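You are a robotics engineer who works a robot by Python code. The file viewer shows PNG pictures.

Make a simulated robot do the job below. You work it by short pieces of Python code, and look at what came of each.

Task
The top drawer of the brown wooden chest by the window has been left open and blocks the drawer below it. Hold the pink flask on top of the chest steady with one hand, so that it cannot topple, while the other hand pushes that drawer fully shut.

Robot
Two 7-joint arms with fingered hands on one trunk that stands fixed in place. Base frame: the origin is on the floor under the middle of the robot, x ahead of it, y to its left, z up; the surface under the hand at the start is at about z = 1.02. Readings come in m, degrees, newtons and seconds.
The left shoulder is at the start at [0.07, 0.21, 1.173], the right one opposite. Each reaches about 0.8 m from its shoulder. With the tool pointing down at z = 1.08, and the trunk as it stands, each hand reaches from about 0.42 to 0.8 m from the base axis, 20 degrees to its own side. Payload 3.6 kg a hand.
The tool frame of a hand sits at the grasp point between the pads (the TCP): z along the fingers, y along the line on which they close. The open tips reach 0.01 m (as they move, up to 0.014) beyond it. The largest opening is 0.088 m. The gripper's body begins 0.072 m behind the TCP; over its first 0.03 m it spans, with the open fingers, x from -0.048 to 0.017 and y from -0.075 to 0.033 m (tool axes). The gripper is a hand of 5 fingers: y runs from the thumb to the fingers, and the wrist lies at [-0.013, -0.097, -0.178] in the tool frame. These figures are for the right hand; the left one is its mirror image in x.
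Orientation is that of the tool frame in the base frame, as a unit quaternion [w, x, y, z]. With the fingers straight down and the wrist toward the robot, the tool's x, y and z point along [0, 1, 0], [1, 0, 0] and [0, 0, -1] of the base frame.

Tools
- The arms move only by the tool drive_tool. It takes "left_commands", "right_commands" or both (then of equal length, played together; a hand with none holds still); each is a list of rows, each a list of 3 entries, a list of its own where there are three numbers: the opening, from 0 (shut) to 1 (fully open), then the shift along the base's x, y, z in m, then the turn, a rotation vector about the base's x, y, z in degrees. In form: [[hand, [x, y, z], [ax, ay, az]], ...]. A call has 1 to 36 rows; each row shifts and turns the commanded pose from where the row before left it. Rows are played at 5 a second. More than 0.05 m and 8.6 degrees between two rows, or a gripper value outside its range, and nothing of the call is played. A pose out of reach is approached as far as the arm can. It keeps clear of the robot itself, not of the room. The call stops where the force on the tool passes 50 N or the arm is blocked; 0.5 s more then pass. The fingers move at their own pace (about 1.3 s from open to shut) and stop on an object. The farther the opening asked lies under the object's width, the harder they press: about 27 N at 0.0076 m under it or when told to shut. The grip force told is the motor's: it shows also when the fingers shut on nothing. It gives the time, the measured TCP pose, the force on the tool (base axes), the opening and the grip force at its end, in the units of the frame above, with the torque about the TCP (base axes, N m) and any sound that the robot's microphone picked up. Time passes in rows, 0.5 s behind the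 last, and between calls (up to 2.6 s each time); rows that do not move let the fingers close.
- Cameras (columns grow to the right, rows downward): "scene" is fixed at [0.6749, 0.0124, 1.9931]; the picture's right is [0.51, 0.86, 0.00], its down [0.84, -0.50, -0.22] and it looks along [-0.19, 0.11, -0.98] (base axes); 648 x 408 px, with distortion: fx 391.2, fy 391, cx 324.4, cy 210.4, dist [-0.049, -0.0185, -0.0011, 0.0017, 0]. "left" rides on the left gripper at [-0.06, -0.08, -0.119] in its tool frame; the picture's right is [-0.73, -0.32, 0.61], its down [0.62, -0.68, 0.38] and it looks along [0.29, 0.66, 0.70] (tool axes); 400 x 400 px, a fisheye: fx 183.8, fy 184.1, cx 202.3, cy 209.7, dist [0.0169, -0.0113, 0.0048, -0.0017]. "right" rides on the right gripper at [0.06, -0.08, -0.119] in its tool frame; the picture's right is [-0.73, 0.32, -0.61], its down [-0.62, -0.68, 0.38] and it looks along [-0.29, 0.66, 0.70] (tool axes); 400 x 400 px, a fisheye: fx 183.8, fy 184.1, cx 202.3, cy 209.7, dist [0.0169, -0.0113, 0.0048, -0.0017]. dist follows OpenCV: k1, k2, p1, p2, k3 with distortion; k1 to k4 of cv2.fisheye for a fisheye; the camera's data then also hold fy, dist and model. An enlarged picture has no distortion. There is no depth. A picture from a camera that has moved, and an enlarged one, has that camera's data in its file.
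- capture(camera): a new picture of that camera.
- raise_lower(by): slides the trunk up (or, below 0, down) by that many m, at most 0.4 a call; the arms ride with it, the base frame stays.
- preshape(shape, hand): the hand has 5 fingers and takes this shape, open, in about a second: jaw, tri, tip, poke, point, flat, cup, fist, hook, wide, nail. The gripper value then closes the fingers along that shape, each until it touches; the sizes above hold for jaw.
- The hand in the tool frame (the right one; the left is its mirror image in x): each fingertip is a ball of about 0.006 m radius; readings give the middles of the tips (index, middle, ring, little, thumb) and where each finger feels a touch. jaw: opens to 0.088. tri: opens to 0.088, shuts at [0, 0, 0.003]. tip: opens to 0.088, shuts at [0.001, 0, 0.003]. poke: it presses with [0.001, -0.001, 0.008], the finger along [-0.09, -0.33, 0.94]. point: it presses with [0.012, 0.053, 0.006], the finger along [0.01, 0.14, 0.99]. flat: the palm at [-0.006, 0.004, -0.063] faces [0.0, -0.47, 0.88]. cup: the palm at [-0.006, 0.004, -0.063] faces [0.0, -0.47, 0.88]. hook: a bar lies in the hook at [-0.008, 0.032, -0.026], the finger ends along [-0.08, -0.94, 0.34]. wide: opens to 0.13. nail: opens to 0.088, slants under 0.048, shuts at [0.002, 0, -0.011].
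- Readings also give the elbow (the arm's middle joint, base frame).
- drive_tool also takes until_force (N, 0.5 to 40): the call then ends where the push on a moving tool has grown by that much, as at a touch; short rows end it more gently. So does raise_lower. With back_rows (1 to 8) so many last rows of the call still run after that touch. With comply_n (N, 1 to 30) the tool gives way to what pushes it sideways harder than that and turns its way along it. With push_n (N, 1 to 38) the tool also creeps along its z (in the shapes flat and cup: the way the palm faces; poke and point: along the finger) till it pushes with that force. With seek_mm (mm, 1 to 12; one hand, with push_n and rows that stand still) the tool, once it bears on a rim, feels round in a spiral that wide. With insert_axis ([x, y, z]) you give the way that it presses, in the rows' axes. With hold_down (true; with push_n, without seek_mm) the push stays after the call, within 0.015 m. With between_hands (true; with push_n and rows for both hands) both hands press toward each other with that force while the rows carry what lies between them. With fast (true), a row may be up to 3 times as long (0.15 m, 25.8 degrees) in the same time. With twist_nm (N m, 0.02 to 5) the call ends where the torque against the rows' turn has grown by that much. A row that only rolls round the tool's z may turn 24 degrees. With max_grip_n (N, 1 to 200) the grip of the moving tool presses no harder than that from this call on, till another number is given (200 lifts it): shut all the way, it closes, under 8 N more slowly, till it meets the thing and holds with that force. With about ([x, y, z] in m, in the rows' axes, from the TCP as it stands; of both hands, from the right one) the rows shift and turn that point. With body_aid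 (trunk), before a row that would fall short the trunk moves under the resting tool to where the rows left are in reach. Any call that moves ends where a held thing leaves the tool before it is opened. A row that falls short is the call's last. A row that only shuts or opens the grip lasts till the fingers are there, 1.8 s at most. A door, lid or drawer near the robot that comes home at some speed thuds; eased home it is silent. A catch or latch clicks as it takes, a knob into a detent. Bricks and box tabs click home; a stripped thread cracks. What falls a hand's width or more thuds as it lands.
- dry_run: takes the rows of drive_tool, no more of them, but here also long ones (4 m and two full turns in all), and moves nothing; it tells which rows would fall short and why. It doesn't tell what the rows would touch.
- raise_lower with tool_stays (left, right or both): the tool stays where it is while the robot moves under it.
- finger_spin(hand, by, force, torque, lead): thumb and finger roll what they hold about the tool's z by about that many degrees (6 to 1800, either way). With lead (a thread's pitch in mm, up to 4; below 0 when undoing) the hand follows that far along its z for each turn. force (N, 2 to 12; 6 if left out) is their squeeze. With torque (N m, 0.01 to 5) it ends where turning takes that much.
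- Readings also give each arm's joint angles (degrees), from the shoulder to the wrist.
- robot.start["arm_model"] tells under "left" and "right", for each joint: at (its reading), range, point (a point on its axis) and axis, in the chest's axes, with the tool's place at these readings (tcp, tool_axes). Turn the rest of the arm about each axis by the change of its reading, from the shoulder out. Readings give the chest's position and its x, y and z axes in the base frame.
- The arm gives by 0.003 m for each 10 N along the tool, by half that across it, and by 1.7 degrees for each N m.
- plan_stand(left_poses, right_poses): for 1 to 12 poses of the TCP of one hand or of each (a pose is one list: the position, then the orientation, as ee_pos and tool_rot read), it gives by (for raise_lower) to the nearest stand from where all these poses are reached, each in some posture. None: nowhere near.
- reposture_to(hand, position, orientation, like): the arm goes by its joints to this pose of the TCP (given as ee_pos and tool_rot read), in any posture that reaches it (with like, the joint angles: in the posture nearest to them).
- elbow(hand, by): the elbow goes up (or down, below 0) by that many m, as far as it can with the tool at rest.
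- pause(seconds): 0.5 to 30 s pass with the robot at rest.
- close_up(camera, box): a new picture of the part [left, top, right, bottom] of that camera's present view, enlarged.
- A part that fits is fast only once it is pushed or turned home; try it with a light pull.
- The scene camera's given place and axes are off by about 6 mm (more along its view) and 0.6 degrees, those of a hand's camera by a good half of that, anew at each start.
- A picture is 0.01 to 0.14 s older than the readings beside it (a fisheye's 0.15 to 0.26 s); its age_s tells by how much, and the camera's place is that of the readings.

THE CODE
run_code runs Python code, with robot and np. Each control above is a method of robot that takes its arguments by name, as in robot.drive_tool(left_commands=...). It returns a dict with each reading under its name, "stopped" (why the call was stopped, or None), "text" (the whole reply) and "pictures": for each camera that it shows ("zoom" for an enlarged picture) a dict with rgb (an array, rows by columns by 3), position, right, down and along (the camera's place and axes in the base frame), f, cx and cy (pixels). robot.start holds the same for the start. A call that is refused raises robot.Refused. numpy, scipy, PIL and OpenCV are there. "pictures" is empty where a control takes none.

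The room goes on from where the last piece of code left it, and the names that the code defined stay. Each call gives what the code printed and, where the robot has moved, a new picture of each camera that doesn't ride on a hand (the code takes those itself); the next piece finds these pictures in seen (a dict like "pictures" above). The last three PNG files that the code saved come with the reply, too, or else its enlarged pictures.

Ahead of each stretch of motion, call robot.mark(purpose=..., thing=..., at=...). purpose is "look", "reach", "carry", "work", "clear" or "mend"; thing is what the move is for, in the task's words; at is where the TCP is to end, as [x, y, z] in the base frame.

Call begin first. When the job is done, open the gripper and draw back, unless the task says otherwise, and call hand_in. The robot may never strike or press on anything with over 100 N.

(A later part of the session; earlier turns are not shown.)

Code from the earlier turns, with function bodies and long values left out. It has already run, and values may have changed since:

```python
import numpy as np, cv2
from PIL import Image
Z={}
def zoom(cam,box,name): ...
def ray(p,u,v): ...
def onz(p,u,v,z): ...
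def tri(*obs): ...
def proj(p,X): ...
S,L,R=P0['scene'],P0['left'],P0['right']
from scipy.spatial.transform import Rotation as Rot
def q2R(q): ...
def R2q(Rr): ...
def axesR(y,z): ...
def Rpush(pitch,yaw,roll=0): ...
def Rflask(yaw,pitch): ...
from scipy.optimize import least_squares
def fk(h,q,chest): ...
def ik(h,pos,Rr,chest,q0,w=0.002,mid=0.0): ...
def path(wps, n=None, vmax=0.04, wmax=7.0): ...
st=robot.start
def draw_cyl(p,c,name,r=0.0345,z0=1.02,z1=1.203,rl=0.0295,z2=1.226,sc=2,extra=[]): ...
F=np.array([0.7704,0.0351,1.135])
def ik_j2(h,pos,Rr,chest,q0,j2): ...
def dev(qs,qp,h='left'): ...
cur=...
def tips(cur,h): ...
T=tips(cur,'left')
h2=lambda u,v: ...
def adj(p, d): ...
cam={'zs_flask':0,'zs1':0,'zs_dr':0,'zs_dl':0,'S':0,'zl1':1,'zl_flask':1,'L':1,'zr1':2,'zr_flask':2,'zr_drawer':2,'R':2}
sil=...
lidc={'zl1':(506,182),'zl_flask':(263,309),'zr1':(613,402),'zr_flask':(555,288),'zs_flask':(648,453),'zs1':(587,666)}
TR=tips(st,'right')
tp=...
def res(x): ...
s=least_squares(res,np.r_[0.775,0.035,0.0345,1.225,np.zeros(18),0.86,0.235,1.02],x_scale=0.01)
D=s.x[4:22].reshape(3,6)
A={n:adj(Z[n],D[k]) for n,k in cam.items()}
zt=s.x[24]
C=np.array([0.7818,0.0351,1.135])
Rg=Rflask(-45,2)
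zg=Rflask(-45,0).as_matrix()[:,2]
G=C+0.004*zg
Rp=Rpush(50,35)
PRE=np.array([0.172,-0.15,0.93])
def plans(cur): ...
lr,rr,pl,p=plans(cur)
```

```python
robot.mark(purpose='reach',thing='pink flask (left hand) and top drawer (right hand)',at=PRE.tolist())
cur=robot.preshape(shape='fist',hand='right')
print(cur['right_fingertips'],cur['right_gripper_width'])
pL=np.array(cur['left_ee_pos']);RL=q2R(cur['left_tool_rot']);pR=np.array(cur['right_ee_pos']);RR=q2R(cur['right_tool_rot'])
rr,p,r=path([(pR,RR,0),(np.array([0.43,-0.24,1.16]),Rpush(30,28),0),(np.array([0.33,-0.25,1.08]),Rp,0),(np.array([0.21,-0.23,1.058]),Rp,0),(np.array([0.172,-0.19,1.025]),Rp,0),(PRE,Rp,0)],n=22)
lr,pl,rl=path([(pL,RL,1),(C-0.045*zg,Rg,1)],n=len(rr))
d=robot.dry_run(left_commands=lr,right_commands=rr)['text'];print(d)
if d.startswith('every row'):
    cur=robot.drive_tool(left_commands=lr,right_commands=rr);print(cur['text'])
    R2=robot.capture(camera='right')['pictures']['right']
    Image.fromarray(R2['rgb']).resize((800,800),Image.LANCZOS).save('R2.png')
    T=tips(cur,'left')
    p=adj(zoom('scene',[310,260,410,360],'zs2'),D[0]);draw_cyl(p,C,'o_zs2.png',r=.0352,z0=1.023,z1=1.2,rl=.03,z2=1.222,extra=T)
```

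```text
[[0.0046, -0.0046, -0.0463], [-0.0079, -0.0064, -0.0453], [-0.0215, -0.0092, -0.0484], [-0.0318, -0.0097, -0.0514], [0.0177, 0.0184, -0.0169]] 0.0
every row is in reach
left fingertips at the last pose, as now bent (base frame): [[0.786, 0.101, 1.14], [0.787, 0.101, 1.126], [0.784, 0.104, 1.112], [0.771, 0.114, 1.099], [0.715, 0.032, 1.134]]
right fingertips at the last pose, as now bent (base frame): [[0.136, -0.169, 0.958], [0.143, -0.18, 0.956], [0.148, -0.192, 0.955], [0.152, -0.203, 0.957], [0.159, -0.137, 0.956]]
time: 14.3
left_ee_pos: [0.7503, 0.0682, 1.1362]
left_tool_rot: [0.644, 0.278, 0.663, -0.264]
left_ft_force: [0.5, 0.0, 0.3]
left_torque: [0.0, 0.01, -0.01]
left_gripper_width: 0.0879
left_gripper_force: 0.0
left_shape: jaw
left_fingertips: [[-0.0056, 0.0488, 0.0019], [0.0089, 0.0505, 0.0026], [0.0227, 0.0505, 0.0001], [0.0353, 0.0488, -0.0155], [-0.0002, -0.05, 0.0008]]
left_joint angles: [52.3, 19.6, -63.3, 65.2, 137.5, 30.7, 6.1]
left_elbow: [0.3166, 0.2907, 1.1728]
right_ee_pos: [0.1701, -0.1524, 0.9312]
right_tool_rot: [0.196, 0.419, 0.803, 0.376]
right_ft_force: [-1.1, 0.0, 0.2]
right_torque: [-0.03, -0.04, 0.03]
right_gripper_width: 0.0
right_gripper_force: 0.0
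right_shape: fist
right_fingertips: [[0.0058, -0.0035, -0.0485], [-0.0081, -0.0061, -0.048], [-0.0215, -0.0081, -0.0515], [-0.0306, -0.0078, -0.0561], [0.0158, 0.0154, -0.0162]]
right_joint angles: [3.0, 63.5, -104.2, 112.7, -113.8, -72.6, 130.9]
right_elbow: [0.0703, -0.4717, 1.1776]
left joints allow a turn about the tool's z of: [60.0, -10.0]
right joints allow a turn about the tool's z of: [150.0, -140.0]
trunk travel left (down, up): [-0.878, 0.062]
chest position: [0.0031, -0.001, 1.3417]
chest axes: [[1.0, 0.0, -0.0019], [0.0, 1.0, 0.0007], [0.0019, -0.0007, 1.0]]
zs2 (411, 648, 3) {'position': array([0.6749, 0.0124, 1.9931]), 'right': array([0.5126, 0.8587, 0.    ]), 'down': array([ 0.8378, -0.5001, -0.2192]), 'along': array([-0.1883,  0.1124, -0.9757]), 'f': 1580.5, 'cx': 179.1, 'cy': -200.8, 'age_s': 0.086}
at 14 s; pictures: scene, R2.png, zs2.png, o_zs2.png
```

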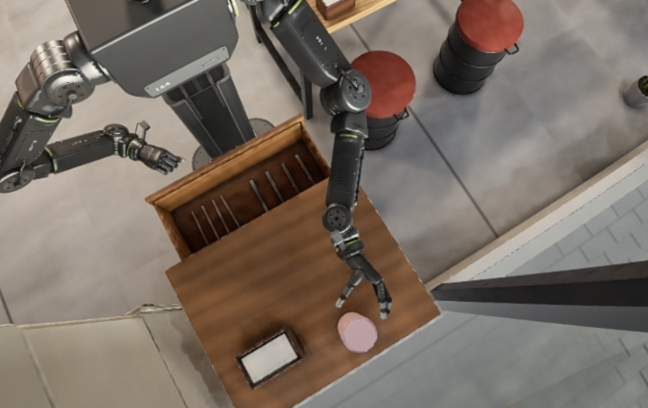

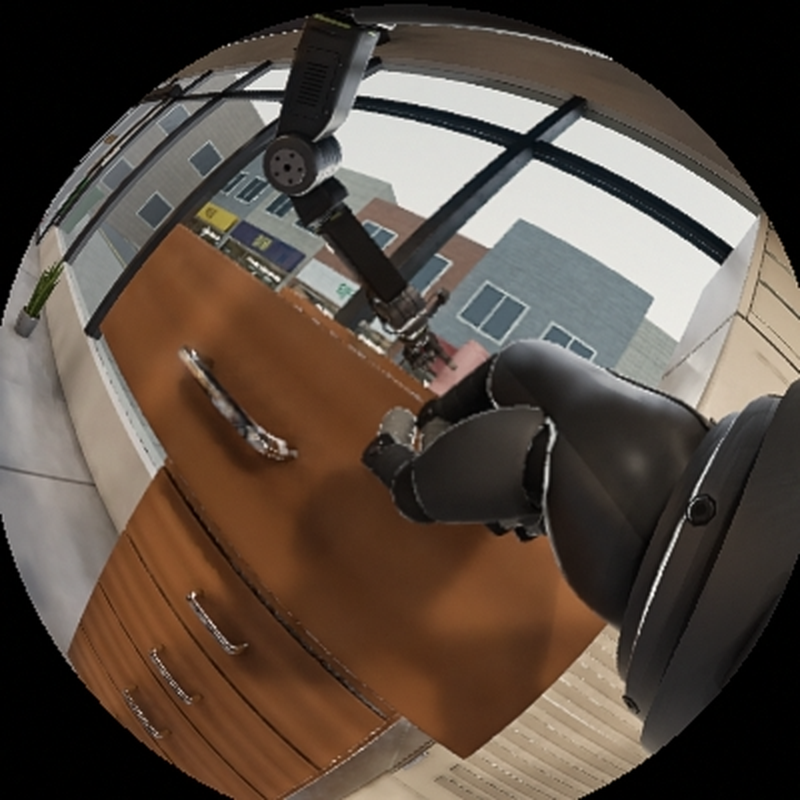

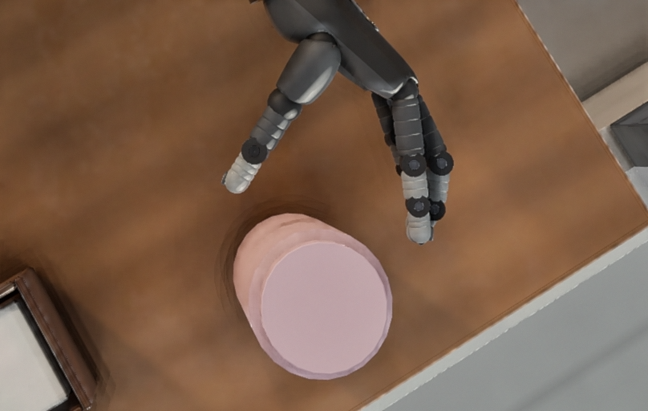

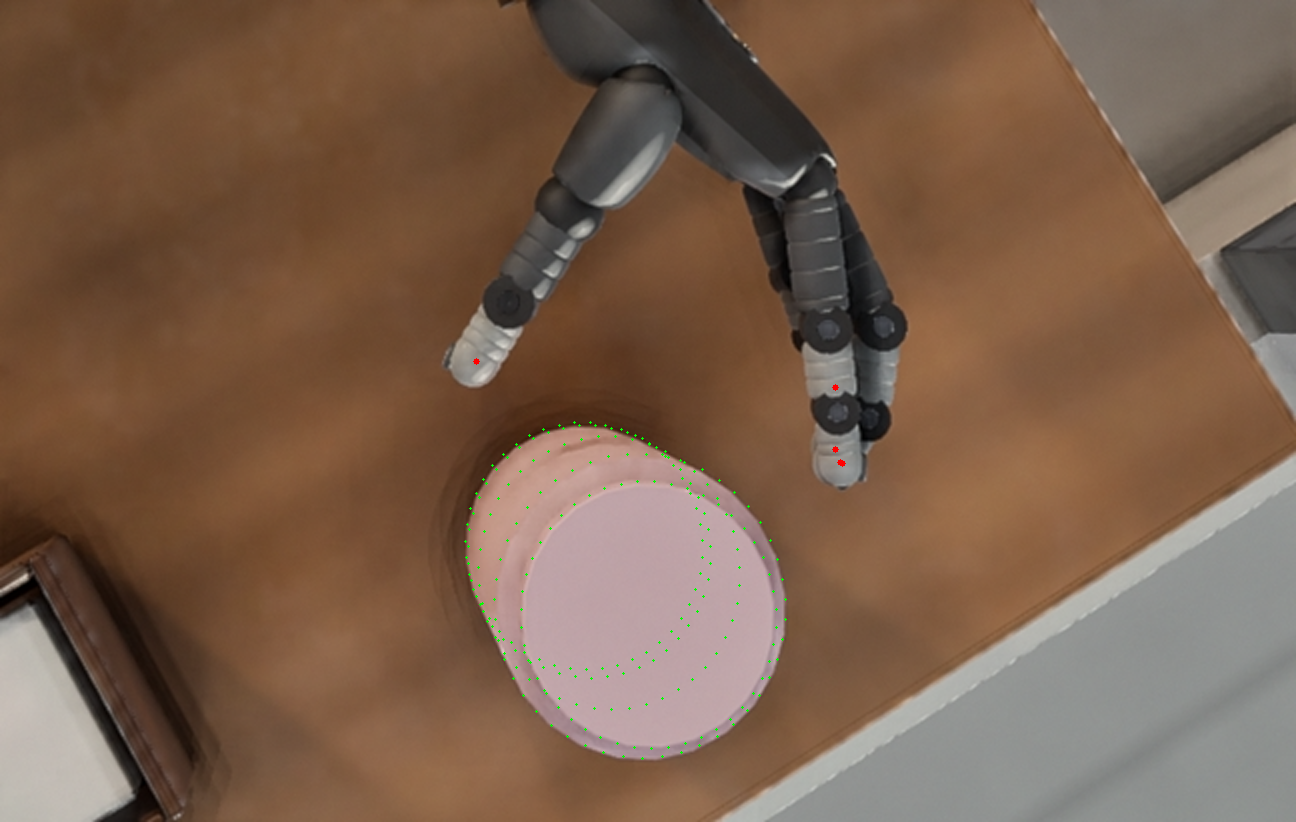

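```python
robot.mark(purpose='reach',thing='pink flask',at=G.tolist())
dlt=G-np.array(cur['left_ee_pos']);dlt[2]=0
w=np.array([1,2,2.5,2.5,2,1.2,0.6]);w/=w.sum()
rows=[[1,(dlt*k).tolist(),[0,0,0]] for k in w]+[[1,[0,0,0],[0,0,0]]]+[[g,[0,0,0],[0,0,0]] for g in (0.88,0.8,0.74,0.0)]
cur=robot.drive_tool(left_commands=rows,max_grip_n=12)
print(cur['text'])
T=tips(cur,'left')
p=adj(zoom('scene',[310,270,410,370],'zs3'),D[0]);draw_cyl(p,C,'o_zs3.png',r=.0352,z0=1.023,z1=1.2,rl=.03,z2=1.222,extra=T)
L3=robot.capture(camera='left')['pictures']['left']
draw_cyl(adj(L3,D[1]),C,'L3.png',r=.0352,z0=1.023,z1=1.2,rl=.03,z2=1.222)
```

```text
time: 18.3
left_ee_pos: [0.7831, 0.0319, 1.1338]
left_tool_rot: [0.643, 0.279, 0.663, -0.263]
left_ft_force: [0.1, -0.2, 0.7]
left_mean force: [0.1, -0.02, -0.12]
left_torque: [0.04, 0.02, 0.01]
left_gripper_width: 0.0673
left_gripper_force: 11.6
left_shape: jaw
left_fingertips: [[-0.0047, 0.0384, 0.004], [0.0092, 0.0384, 0.0036], [0.0234, 0.0382, -0.0005], [0.0362, 0.0397, -0.011], [0.0005, -0.0367, 0.0031]]
left_touch: [[-0.0065, 0.0354, -0.0029], [0.0094, 0.0348, 0.0018], [0.0228, 0.0357, -0.0002], [0.0371, 0.0305, -0.0211], [-0.0002, -0.034, -0.0011]]
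left_joint angles: [56.8, 7.9, -61.7, 46.6, 127.8, 25.6, 13.8]
left_elbow: [0.3334, 0.2285, 1.1828]
right_ee_pos: [0.1702, -0.1526, 0.9311]
right_tool_rot: [0.195, 0.419, 0.803, 0.377]
right_ft_force: [0.1, -0.2, -0.1]
right_mean force: [0.06, -0.11, -0.15]
right_torque: [0.01, 0.0, 0.03]
right_gripper_width: 0.0
right_gripper_force: 0.1
right_shape: fist
right_fingertips: [[0.0058, -0.0035, -0.0485], [-0.0081, -0.0061, -0.048], [-0.0215, -0.0081, -0.0515], [-0.0306, -0.0078, -0.0561], [0.0158, 0.0154, -0.0162]]
right_joint angles: [3.0, 63.5, -104.3, 112.7, -113.8, -72.6, 130.9]
right_elbow: [0.0703, -0.4717, 1.1776]
left joints allow a turn about the tool's z of: [30.0, -10.0]
trunk travel left (down, up): [-0.878, 0.062]
chest position: [0.0036, -0.0014, 1.3417]
chest axes: [[1.0, 0.0, -0.0022], [0.0, 1.0, 0.0011], [0.0022, -0.0011, 1.0]]
zs3 (411, 648, 3) {'position': array([0.6749, 0.0124, 1.9931]), 'right': array([0.5126, 0.8587, 0.    ]), 'down': array([ 0.8378, -0.5001, -0.2192]), 'along': array([-0.1883,  0.1124, -0.9757]), 'f': 1576.2, 'cx': 179.3, 'cy': -240.8, 'age_s': 0.088}
at 18 s; pictures: scene, zs3.png, o_zs3.png, L3.png
```

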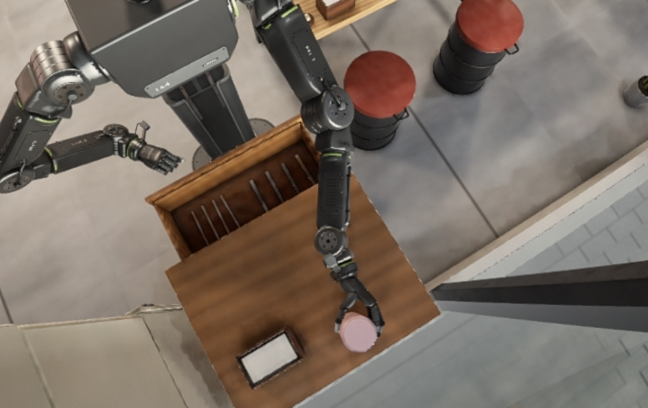

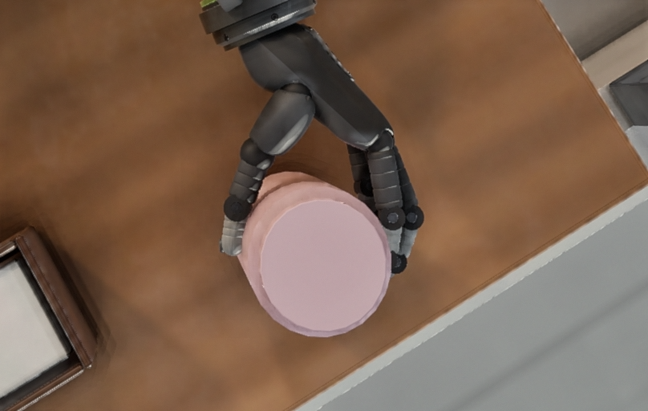

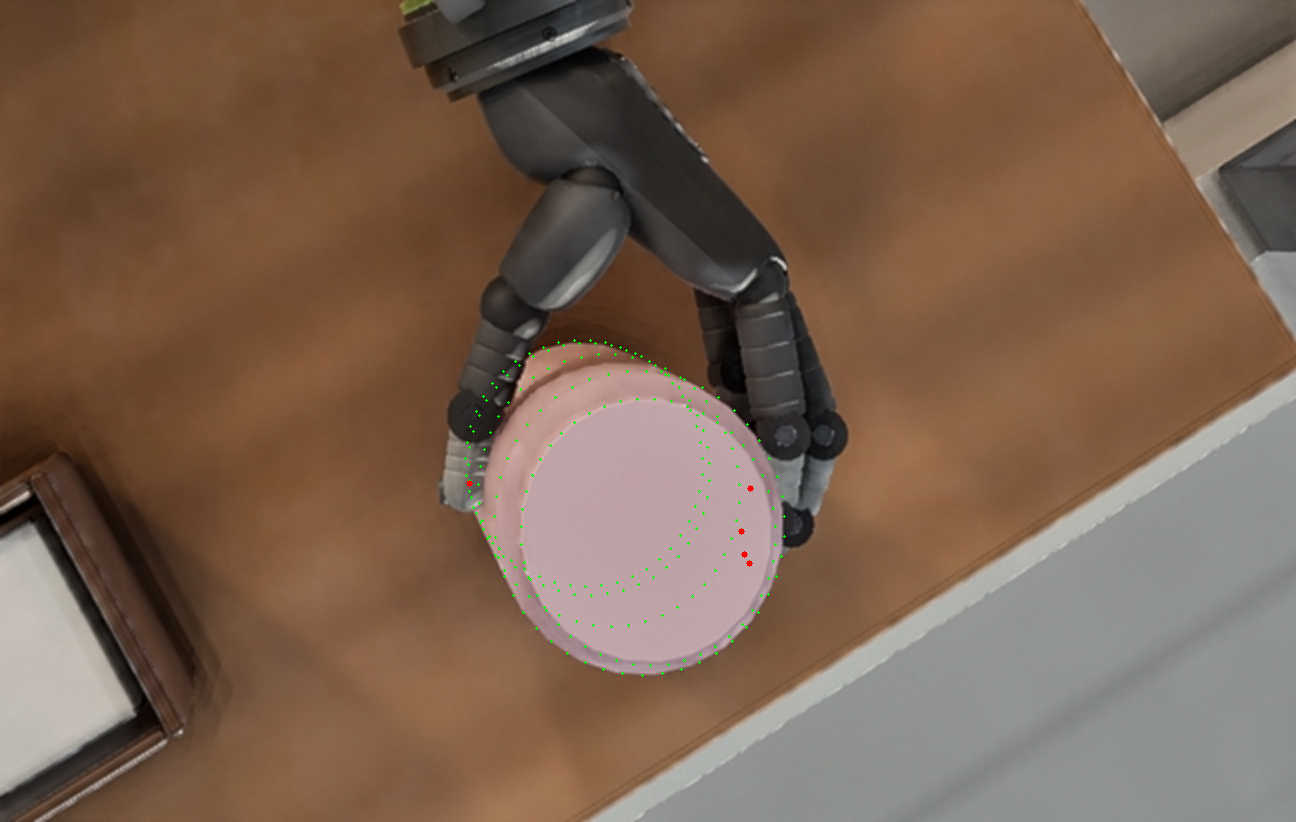

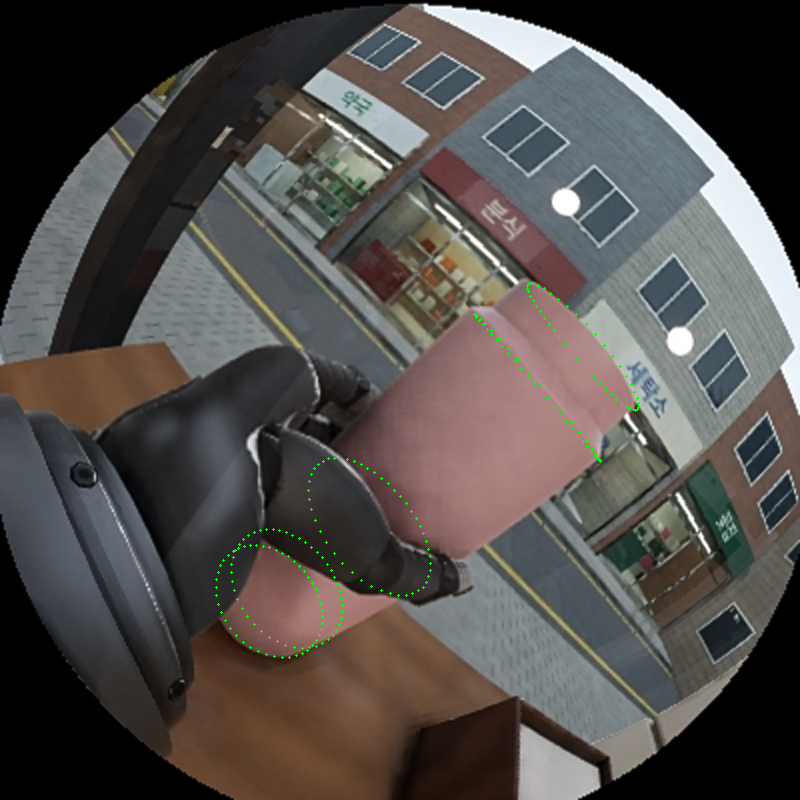

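```python
Ra=adj(R2,D[2]);Sa=adj(robot.capture(camera='scene')['pictures']['scene'],D[0])
zf_=adj(zoom('scene',[130,170,210,280],'zs4'),D[0])
print('top-left',tri((Ra,*h2(179,223)),(A['zs_dl'],331,48)))
def onx(p,u,v,x):
    o,d=ray(p,u,v); return o+d*(x-o[0])/d[0]
for x in (.215,.222,.23): print(x,onx(Ra,*h2(465,758),x),onx(Ra,*h2(99,332),x),onx(Ra,*h2(179,223),x),'handle',onx(Ra,*h2(193,350),x),onx(Ra,*h2(296,454),x))
for x in (.43,.44,.45,.46): print(x,'2nd handle',onx(Ra,*h2(198,595),x),onx(Ra,*h2(246,646),x),'edge',onx(Ra,*h2(390,720),x),onx(Ra,*h2(128,530),x))
zoom('right',[20,200,260,400],'zr4')
print(robot.dry_run(right_commands=[[0,[0.02,0,0],[0,0,0]]]*15)['text'])
```

```text
zs4 (411, 648, 3) {'position': array([0.6749, 0.0124, 1.9931]), 'right': array([0.5126, 0.8587, 0.    ]), 'down': array([ 0.8378, -0.5001, -0.2192]), 'along': array([-0.1883,  0.1124, -0.9757]), 'f': 1434.7, 'cx': 898.4, 'cy': 150.0, 'age_s': 0.088}
top-left (array([0.2141, 0.2195, 0.9727]), [0.0031, 0.0031])
0.215 [ 0.215  -0.2765  0.8285] [0.215  0.2226 0.8245] [0.215  0.228  0.9746] handle [0.215  0.0538 0.8982] [ 0.215  -0.0801  0.9023]
0.222 [ 0.222  -0.2798  0.8242] [0.222  0.2373 0.82  ] [0.222  0.243  0.9756] handle [0.222  0.0625 0.8964] [ 0.222  -0.0763  0.9006]
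0.23 [ 0.23   -0.2836  0.8193] [0.23   0.2542 0.8149] [0.23   0.26   0.9767] handle [0.23   0.0723 0.8944] [ 0.23   -0.072   0.8987]
0.43 2nd handle [0.43   0.0268 0.5885] [ 0.43   -0.0765  0.5998] edge [ 0.43   -0.2743  0.6766] [0.43   0.212  0.5304]
0.44 2nd handle [0.44   0.0319 0.5797] [ 0.44   -0.0739  0.5912] edge [ 0.44   -0.2765  0.6699] [0.44   0.2217 0.5202]
0.45 2nd handle [0.45   0.0371 0.5709] [ 0.45   -0.0713  0.5827] edge [ 0.45   -0.2787  0.6633] [0.45   0.2314 0.51  ]
0.46 2nd handle [0.46   0.0423 0.5621] [ 0.46   -0.0686  0.5742] edge [ 0.46   -0.2809  0.6567] [0.46   0.2411 0.4998]
zr4 (400, 400, 3) {'position': array([ 0.0195, -0.1846,  0.947 ]), 'right': array([ 0.2059, -0.7442,  0.6355]), 'down': array([ 0.2405, -0.5909, -0.77  ]), 'along': array([0.9485, 0.3114, 0.0574]), 'f': 149.4, 'cx': 320.3, 'cy': 79.3, 'age_s': 0.211}
every row is in reach
right fingertips at the last pose, as now bent (base frame): [[0.435, -0.17, 0.959], [0.442, -0.181, 0.958], [0.446, -0.194, 0.959], [0.449, -0.204, 0.961], [0.46, -0.139, 0.953]]
at 18 s; pictures: scene, zs4.png, zr4.png
```

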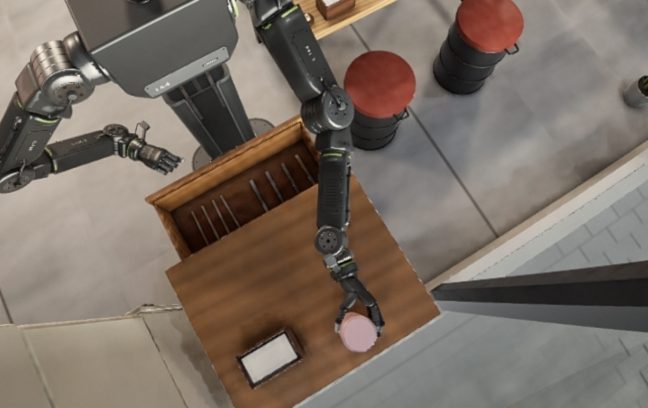

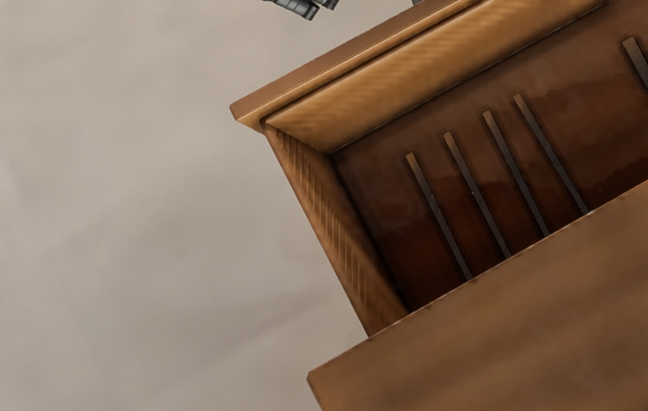

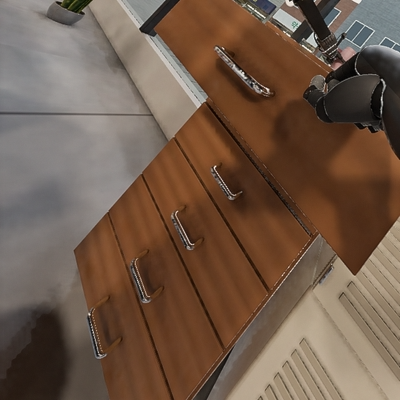

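```python
robot.mark(purpose='work',thing='top drawer',at=[0.43,-0.152,0.905])
dx=[0.005,0.009,0.009,0.007,0.006,0.006,0.007,0.009,0.012]+[0.015]*8+[0.013,0.01,0.007]
dzs=[-0.006,-0.01,-0.007,-0.002]+[0]*(len(dx)-4)
print(sum(dx),len(dx))
cur=robot.drive_tool(right_commands=[[0,[a,0,b],[0,0,0]] for a,b in zip(dx,dzs)])
print(cur['text'])
R3=robot.capture(camera='right')['pictures']['right']
Image.fromarray(R3['rgb']).resize((800,800),Image.LANCZOS).save('R3.png')
z5=zoom('scene',[130,190,270,300],'zs5')
```

```text
0.22 20
time: 22.7
left_ee_pos: [0.7831, 0.032, 1.1338]
left_tool_rot: [0.643, 0.279, 0.663, -0.263]
left_ft_force: [0.3, -0.2, -0.5]
left_torque: [0.08, -0.05, -0.01]
left_gripper_width: 0.0674
left_gripper_force: 11.8
left_shape: jaw
left_fingertips: [[-0.0049, 0.0393, 0.0034], [0.0092, 0.0384, 0.0036], [0.0234, 0.0382, -0.0005], [0.0361, 0.0395, -0.0118], [0.0005, -0.0367, 0.0031]]
left_touch: [[-0.0048, 0.0353, -0.0028], [0.0084, 0.0336, 0.0018], [0.0224, 0.0343, -0.0007], [0.0365, 0.0293, -0.0221], [0.0002, -0.0349, -0.0012]]
left_joint angles: [56.7, 8.0, -61.7, 46.9, 128.0, 25.7, 13.6]
left_elbow: [0.335, 0.2293, 1.1861]
right_ee_pos: [0.3906, -0.1517, 0.9067]
right_tool_rot: [0.196, 0.418, 0.803, 0.377]
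right_ft_force: [-1.2, -0.6, -1.5]
right_torque: [0.02, -0.09, -0.04]
right_gripper_width: 0.0
right_gripper_force: 0.1
right_shape: fist
right_fingertips: [[0.0058, -0.0035, -0.0485], [-0.0081, -0.0061, -0.048], [-0.0213, -0.0078, -0.0528], [-0.0307, -0.0081, -0.0572], [0.0158, 0.0154, -0.0162]]
right_touch: [-, -, [-0.0277, 0.0183, -0.026], -, -]
right_joint angles: [23.6, 56.5, -91.7, 99.1, -103.0, -50.2, 148.5]
right_elbow: [0.1455, -0.4484, 1.1619]
right joints allow a turn about the tool's z of: [140.0, -110.0]
trunk travel left (down, up): [-0.878, 0.062]
chest position: [0.0027, -0.0005, 1.3423]
chest axes: [[1.0, 0.0, -0.0025], [0.0, 1.0, 0.001], [0.0025, -0.001, 1.0]]
zs5 (411, 648, 3) {'position': array([0.6749, 0.0124, 1.9931]), 'right': array([0.5126, 0.8587, 0.    ]), 'down': array([ 0.8378, -0.5001, -0.2192]), 'along': array([-0.1883,  0.1124, -0.9757]), 'f': 1432.5, 'cx': 786.9, 'cy': 75.4, 'age_s': 0.082}
at 23 s; pictures: scene, R3.png, zs5.png
```

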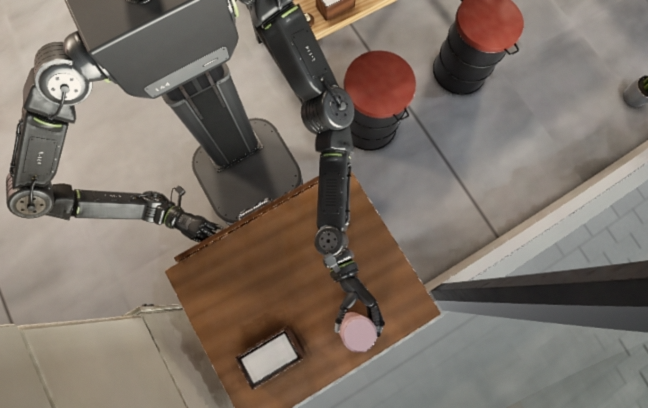

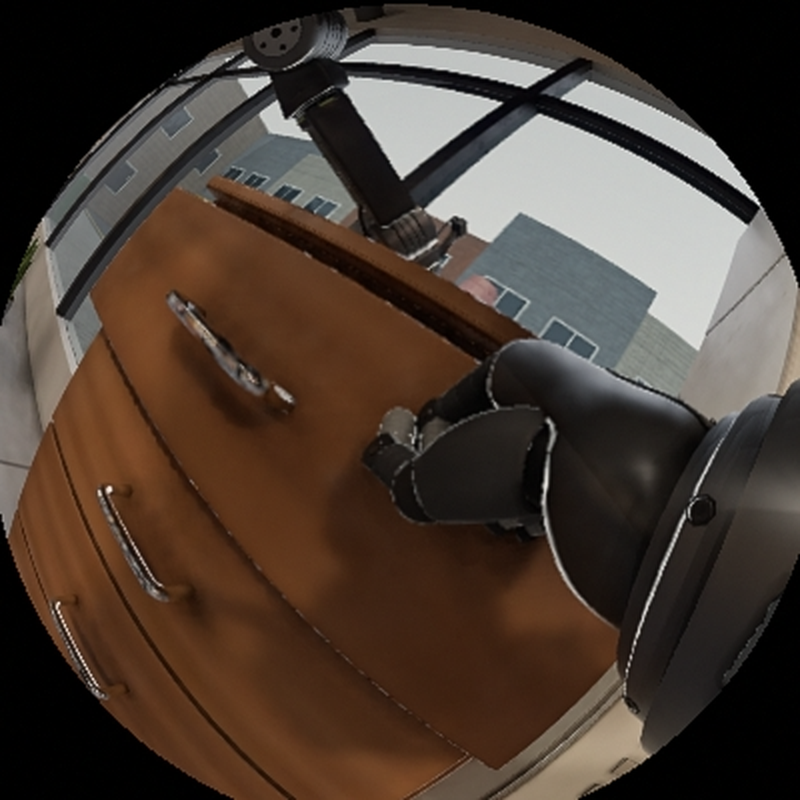

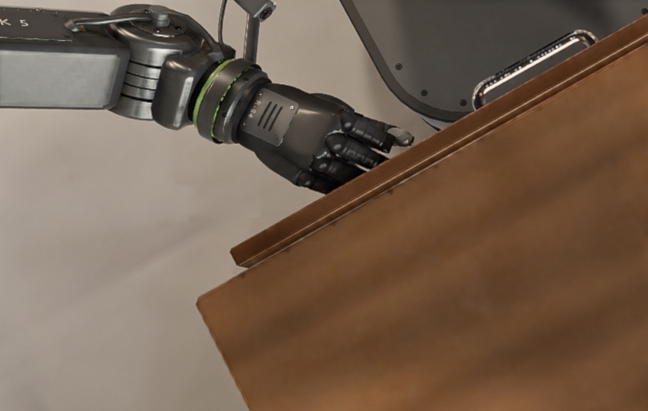

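```python
robot.mark(purpose='work',thing='top drawer',at=[0.428,-0.152,0.906])
cur=robot.drive_tool(right_commands=[[0,[0.004,0,0],[0,0,0]]]*16,until_force=15)
print(cur['text'])
R4=robot.capture(camera='right')['pictures']['right']
Image.fromarray(R4['rgb']).resize((800,800),Image.LANCZOS).save('R4.png')
z6=zoom('scene',[130,190,270,300],'zs6')
z7=zoom('right',[170,280,330,400],'zr7')
```

```text
time: 25.7
left_ee_pos: [0.7835, 0.032, 1.1354]
left_tool_rot: [0.643, 0.278, 0.663, -0.263]
left_ft_force: [-1.8, 0.0, -0.4]
left_torque: [0.05, -0.01, 0.03]
left_gripper_width: 0.0671
left_gripper_force: 12.2
left_shape: jaw
left_fingertips: [[-0.0051, 0.0387, 0.0039], [0.0092, 0.0384, 0.0036], [0.0219, 0.038, -0.0004], [0.0353, 0.0378, -0.0106], [-0.0015, -0.0379, 0.0025]]
left_touch: [[-0.0047, 0.0352, -0.0034], [0.0094, 0.0335, 0.0024], [0.0229, 0.0344, -0.001], [0.0374, 0.0283, -0.0216], [-0.0011, -0.0342, -0.0011]]
left_joint angles: [56.7, 7.8, -61.6, 46.5, 127.7, 25.6, 13.8]
left_elbow: [0.3351, 0.2251, 1.1837]
right_ee_pos: [0.426, -0.151, 0.9055]
right_tool_rot: [0.202, 0.421, 0.8, 0.377]
right_ft_force: [-9.0, 0.4, -0.8]
right_torque: [0.0, -0.3, -0.32]
right_gripper_width: 0.0
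right_gripper_force: 0.1
right_shape: fist
right_fingertips: [[0.0058, -0.0035, -0.0485], [-0.0081, -0.0061, -0.048], [-0.0216, -0.0081, -0.0544], [-0.0308, -0.0079, -0.0563], [0.0158, 0.0154, -0.0162]]
right_touch: [-, -, [-0.0277, 0.0174, -0.0249], [-0.0413, 0.0131, -0.0338], -]
right_joint angles: [26.6, 54.0, -90.0, 94.9, -102.6, -47.4, 151.3]
right_elbow: [0.1635, -0.4413, 1.1591]
right joints allow a turn about the tool's z of: [130.0, -110.0]
trunk travel left (down, up): [-0.878, 0.062]
chest position: [0.002, -0.0012, 1.3426]
chest axes: [[1.0, 0.0002, -0.0009], [-0.0002, 1.0, 0.0011], [0.0009, -0.0011, 1.0]]
heard: thud
stopped in row 13 (right hand): the force on the tool changed by as much as was asked; the commanded pose now lies on the row's line, as far along as the tool got
zs6 (411, 648, 3) {'position': array([0.6749, 0.0124, 1.9931]), 'right': array([0.5126, 0.8587, 0.    ]), 'down': array([ 0.8378, -0.5001, -0.2192]), 'along': array([-0.1883,  0.1124, -0.9757]), 'f': 1432.5, 'cx': 786.9, 'cy': 75.4, 'age_s': 0.082}
zr7 (400, 400, 3) {'position': array([ 0.2742, -0.1822,  0.9222]), 'right': array([ 0.1931, -0.7454,  0.6379]), 'down': array([ 0.2411, -0.5943, -0.7673]), 'along': array([0.9512, 0.3019, 0.0649]), 'f': 164.6, 'cx': 46.7, 'cy': 46.7, 'age_s': 0.238}
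at 26 s; pictures: scene, R4.png, zs6.png, zr7.png
```

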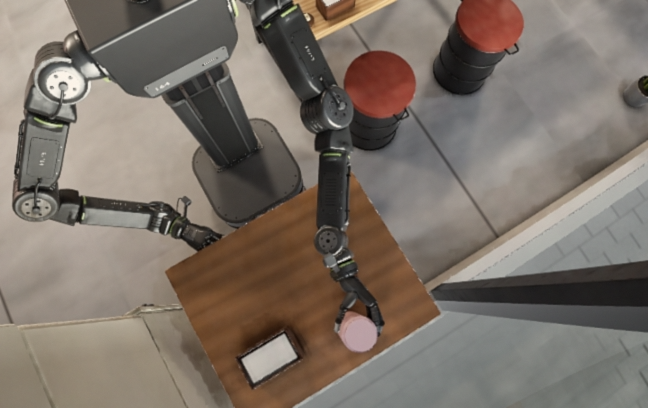

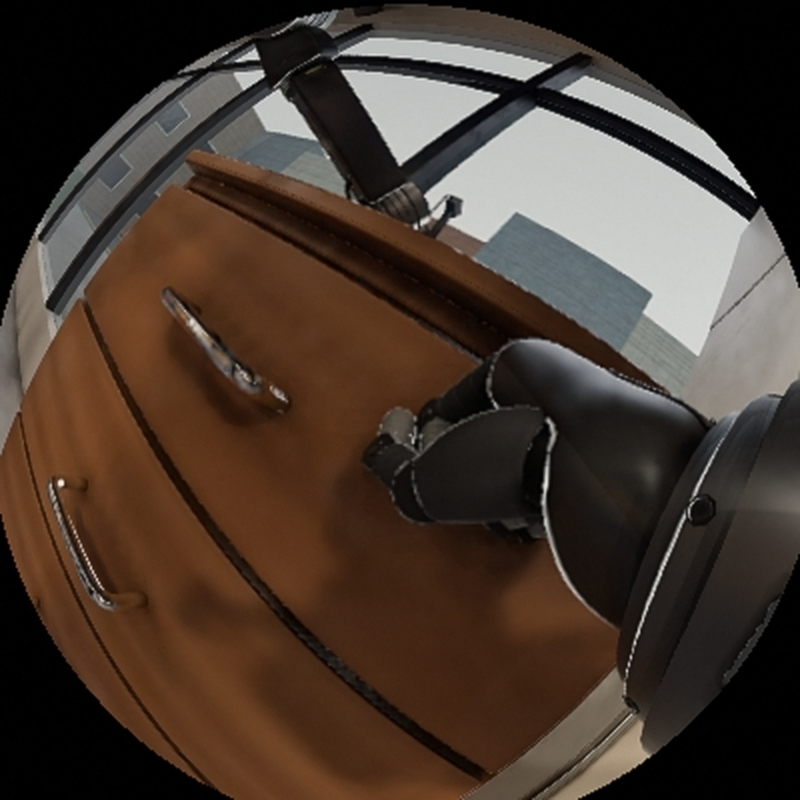

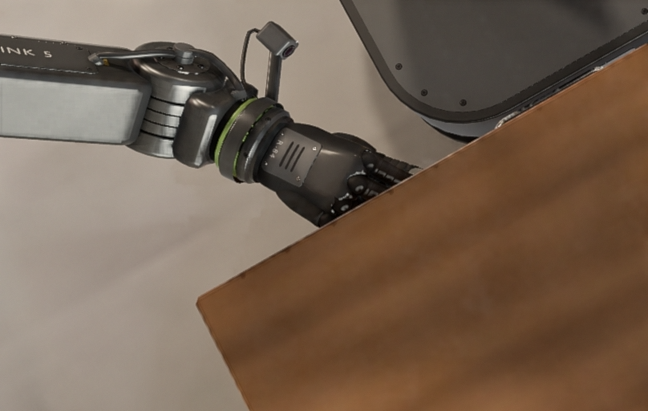

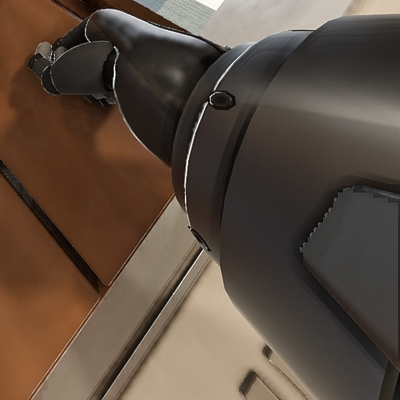

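```python
z8=zoom('right',[15,115,75,195],'zr8')
Image.fromarray(z8['rgb']).resize((1000,1000),Image.LANCZOS).save('zr8.png')
z9=zoom('right',[215,350,285,400],'zr9')
Image.fromarray(z9['rgb']).resize((1000,1000),Image.LANCZOS).save('zr9.png')
z10=zoom('scene',[310,270,410,370],'zs10')
```

```text
zr8 (400, 400, 3) {'position': array([ 0.2742, -0.1822,  0.9222]), 'right': array([ 0.1931, -0.7454,  0.6379]), 'down': array([ 0.2411, -0.5943, -0.7673]), 'along': array([0.9512, 0.3019, 0.0649]), 'f': 195.2, 'cx': 418.4, 'cy': 418.4, 'age_s': 0.238}
zr9 (400, 400, 3) {'position': array([ 0.2742, -0.1822,  0.9222]), 'right': array([ 0.1931, -0.7454,  0.6379]), 'down': array([ 0.2411, -0.5943, -0.7673]), 'along': array([0.9512, 0.3019, 0.0649]), 'f': 427.6, 'cx': 6.2, 'cy': -405.1, 'age_s': 0.238}
zs10 (411, 648, 3) {'position': array([0.6749, 0.0124, 1.9931]), 'right': array([0.5126, 0.8587, 0.    ]), 'down': array([ 0.8378, -0.5001, -0.2192]), 'along': array([-0.1883,  0.1124, -0.9757]), 'f': 1576.2, 'cx': 179.3, 'cy': -240.8, 'age_s': 0.082}
at 26 s; pictures: zr8.png, zr9.png, zs10.png
```

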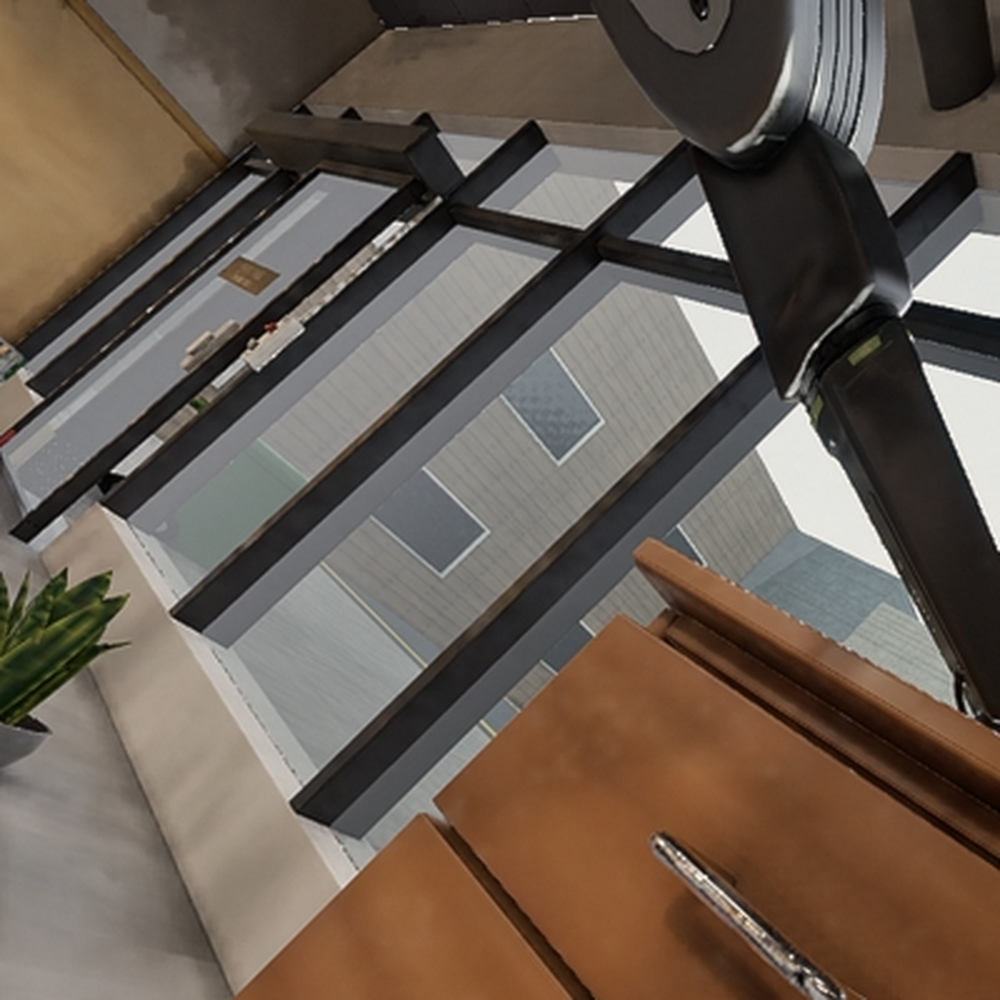

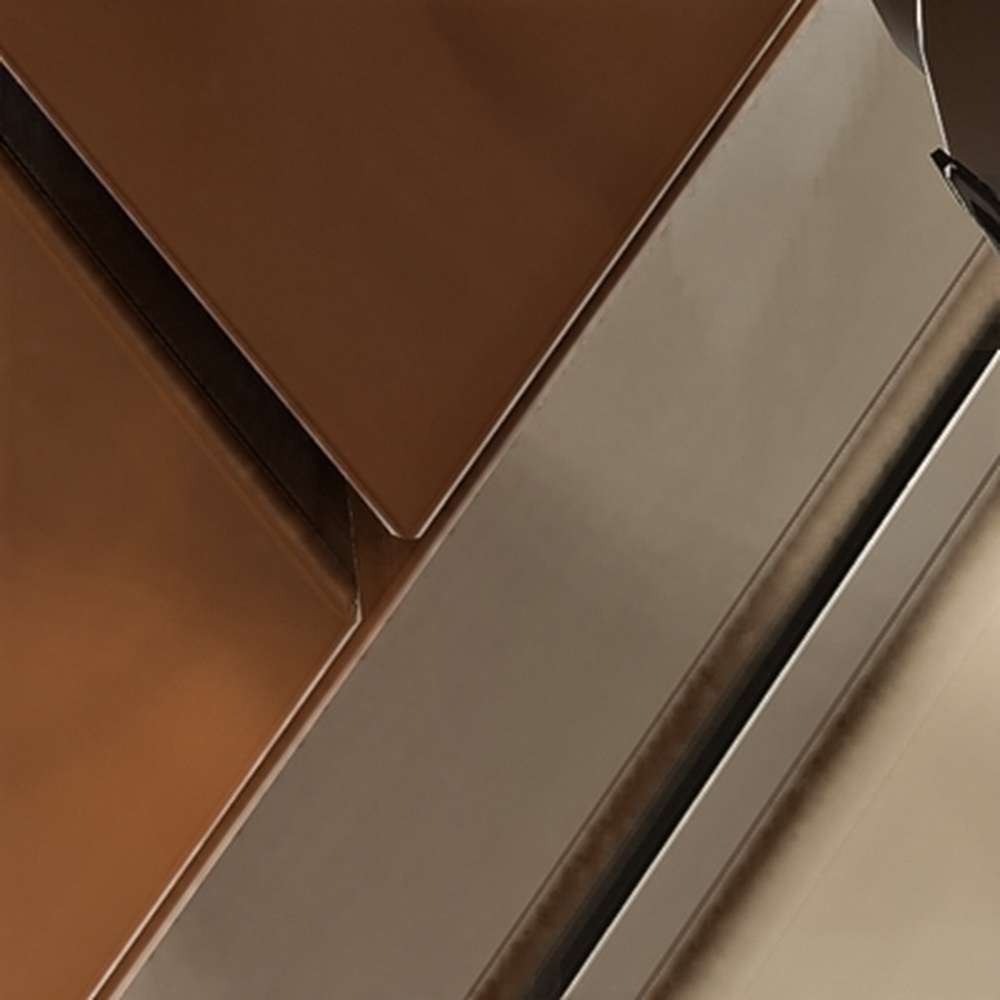

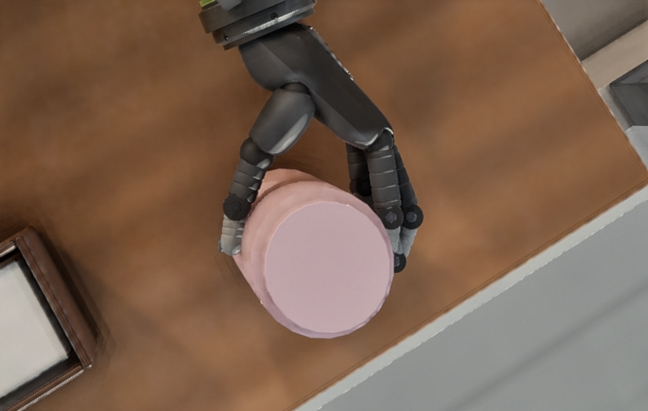

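```python
end=np.array(cur['right_ee_pos'])+[-0.13,-0.03,0]
robot.mark(purpose='clear',thing='top drawer',at=end.tolist())
w=np.array([0.6,1.4,2.2,2.6,2.6,2.0,1.0]);w/=w.sum()
wy=np.array([0,0.3,1.5,2.6,2.6,2.0,1.0]);wy/=wy.sum()
rows=[[0 if i<3 else 1,[-0.13*a,-0.03*b,0],[0,0,0]] for i,(a,b) in enumerate(zip(w,wy))]
cur=robot.drive_tool(right_commands=rows);print(cur['text'])
R5=robot.capture(camera='right')['pictures']['right']
Image.fromarray(R5['rgb']).resize((800,800),Image.LANCZOS).save('R5.png')
L5=robot.capture(camera='left')['pictures']['left']
draw_cyl(adj(L5,D[1]),C,'L5.png',r=.0352,z0=1.023,z1=1.2,rl=.03,z2=1.222)
```

```text
time: 27.7
left_ee_pos: [0.7836, 0.0318, 1.1349]
left_tool_rot: [0.642, 0.277, 0.664, -0.265]
left_ft_force: [-0.9, -1.4, 2.5]
left_torque: [0.02, 0.03, 0.04]
left_gripper_width: 0.0668
left_gripper_force: 11.5
left_shape: jaw
left_fingertips: [[-0.0051, 0.0385, 0.002], [0.0092, 0.0384, 0.0036], [0.0219, 0.038, -0.0004], [0.0353, 0.0378, -0.0106], [-0.0012, -0.0382, 0.0038]]
left_touch: [[-0.0059, 0.0351, -0.0021], [0.0087, 0.0335, 0.0021], [0.023, 0.0344, 0.0003], [0.0372, 0.0291, -0.0221], [-0.0007, -0.0338, 0.0]]
left_joint angles: [56.7, 7.9, -61.6, 46.6, 127.9, 25.6, 13.7]
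left_elbow: [0.3335, 0.2228, 1.1854]
right_ee_pos: [0.2954, -0.1818, 0.9054]
right_tool_rot: [0.195, 0.418, 0.804, 0.376]
right_ft_force: [0.2, -0.8, 0.3]
right_torque: [-0.03, 0.0, 0.01]
right_gripper_width: 0.0
right_gripper_force: 0.0
right_shape: fist
right_fingertips: [[0.0058, -0.0035, -0.0485], [-0.0081, -0.0061, -0.048], [-0.0216, -0.0086, -0.0518], [-0.0308, -0.0079, -0.0563], [0.0158, 0.0154, -0.0162]]
right_joint angles: [14.0, 63.6, -94.9, 104.3, -109.5, -60.4, 146.9]
right_elbow: [0.1068, -0.4708, 1.183]
right joints allow a turn about the tool's z of: [160.0, -110.0]
trunk travel left (down, up): [-0.878, 0.062]
chest position: [0.0025, -0.0015, 1.3426]
chest axes: [[1.0, 0.0, -0.0015], [0.0, 1.0, 0.0014], [0.0015, -0.0014, 1.0]]
at 28 s; pictures: scene, R5.png, L5.png
```

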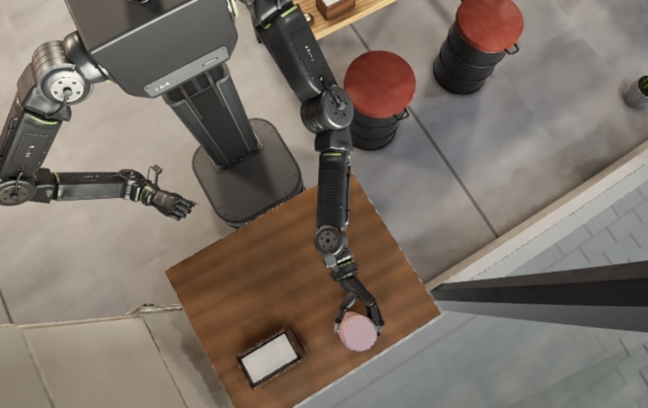

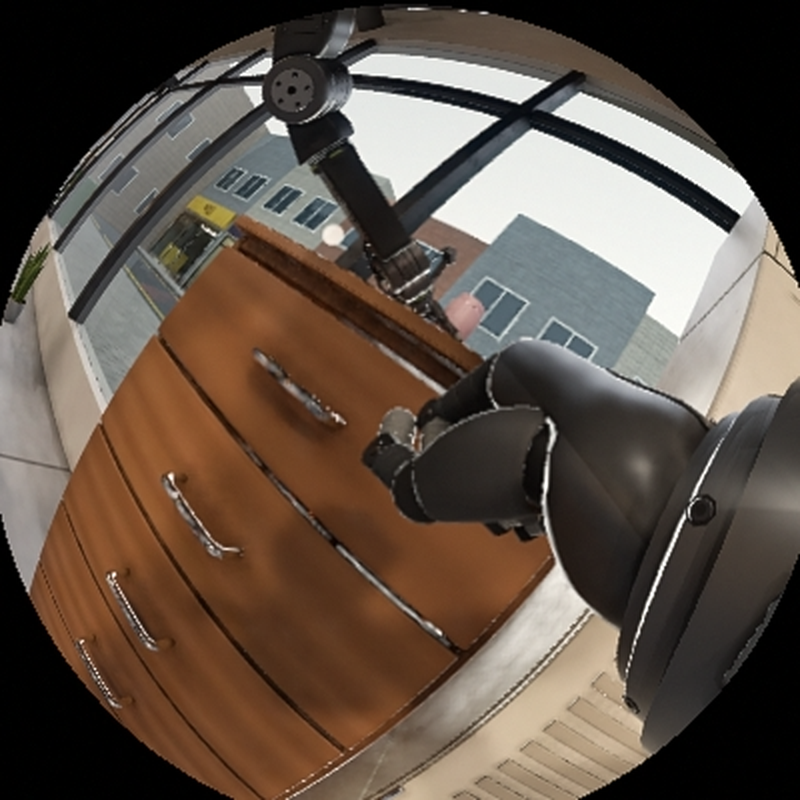

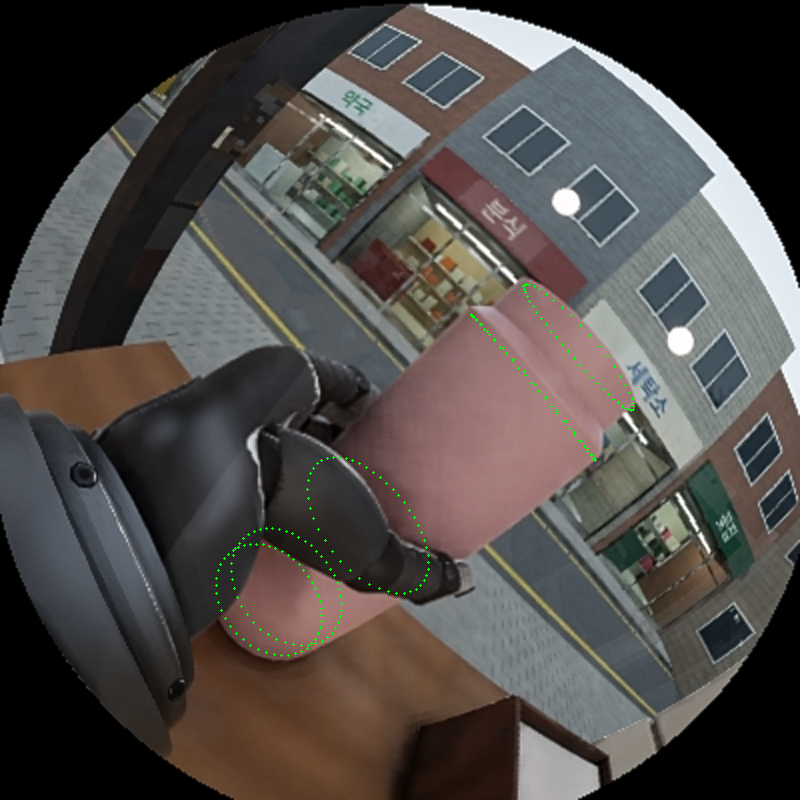

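```python
end=np.array(cur['left_ee_pos'])-0.15*zg+[0,0,0.025]
robot.mark(purpose='clear',thing='pink flask',at=end.tolist())
z3=[0,0,0]
rows=[[g,z3,z3] for g in (0.74,0.8,0.86,0.93,1,1,1)]
ds=[0.004,0.009,0.014,0.019,0.024,0.026,0.026,0.019,0.009];up_=[0,0,0,0,0.004,0.007,0.007,0.005,0.002]
rows+=[[1,(-a*zg+[0,0,b]).tolist(),z3] for a,b in zip(ds,up_)]
print(robot.dry_run(left_commands=rows)['text'])
cur=robot.drive_tool(left_commands=rows);print(cur['text'])
p=adj(zoom('scene',[225,270,410,400],'zs11'),D[0]);draw_cyl(p,C,'o_zs11.png',r=.0352,z0=1.023,z1=1.2,rl=.03,z2=1.222)
L6=robot.capture(camera='left')['pictures']['left']
draw_cyl(adj(L6,D[1]),C,'L6.png',r=.0352,z0=1.023,z1=1.2,rl=.03,z2=1.222)
z12=robot.close_up(camera='right',box=[50,120,250,390])['pictures']['zoom']
Image.fromarray(z12['rgb']).resize((900,900),Image.LANCZOS).save('zr12.png')
```

```text
every row is in reach
left fingertips at the last pose, as now bent (base frame): [[0.706, 0.163, 1.164], [0.707, 0.164, 1.15], [0.704, 0.166, 1.136], [0.696, 0.174, 1.124], [0.652, 0.109, 1.16]]
time: 32.0
left_ee_pos: [0.6769, 0.1377, 1.1596]
left_tool_rot: [0.643, 0.276, 0.664, -0.263]
left_ft_force: [-1.0, -0.3, -0.9]
left_torque: [-0.02, 0.01, 0.0]
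left_gripper_width: 0.0852
left_gripper_force: 0.0
left_shape: jaw
left_fingertips: [[-0.0053, 0.0481, 0.0026], [0.0094, 0.0503, 0.0031], [0.0233, 0.0516, -0.0003], [0.0364, 0.0463, -0.0152], [-0.0003, -0.0497, 0.0007]]
left_joint angles: [45.0, 39.6, -61.0, 93.6, 147.8, 37.4, -1.6]
left_elbow: [0.2587, 0.3866, 1.1749]
right_ee_pos: [0.299, -0.1808, 0.9057]
right_tool_rot: [0.195, 0.418, 0.804, 0.376]
right_ft_force: [-0.5, -1.4, 0.1]
right_torque: [0.0, 0.03, 0.0]
right_gripper_width: 0.0
right_gripper_force: 0.1
right_shape: fist
right_fingertips: [[0.0058, -0.0035, -0.0485], [-0.0081, -0.0061, -0.048], [-0.0216, -0.0086, -0.0518], [-0.0308, -0.0079, -0.0563], [0.0158, 0.0154, -0.0162]]
right_joint angles: [14.0, 63.6, -94.9, 104.2, -109.6, -60.4, 147.0]
right_elbow: [0.1068, -0.4708, 1.183]
left joints allow a turn about the tool's z of: [130.0, -10.0]
trunk travel left (down, up): [-0.878, 0.062]
chest position: [0.0013, -0.0, 1.3421]
chest axes: [[1.0, 0.0, -0.0018], [0.0, 1.0, 0.0003], [0.0018, -0.0003, 1.0]]
zs11 (411, 648, 3) {'position': array([0.6749, 0.0124, 1.9931]), 'right': array([0.5126, 0.8587, 0.    ]), 'down': array([ 0.8378, -0.5001, -0.2192]), 'along': array([-0.1883,  0.1124, -0.9757]), 'f': 1200.8, 'cx': 346.5, 'cy': -183.4, 'age_s': 0.09}
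at 32 s; pictures: scene, o_zs11.png, L6.png, zr12.png
```

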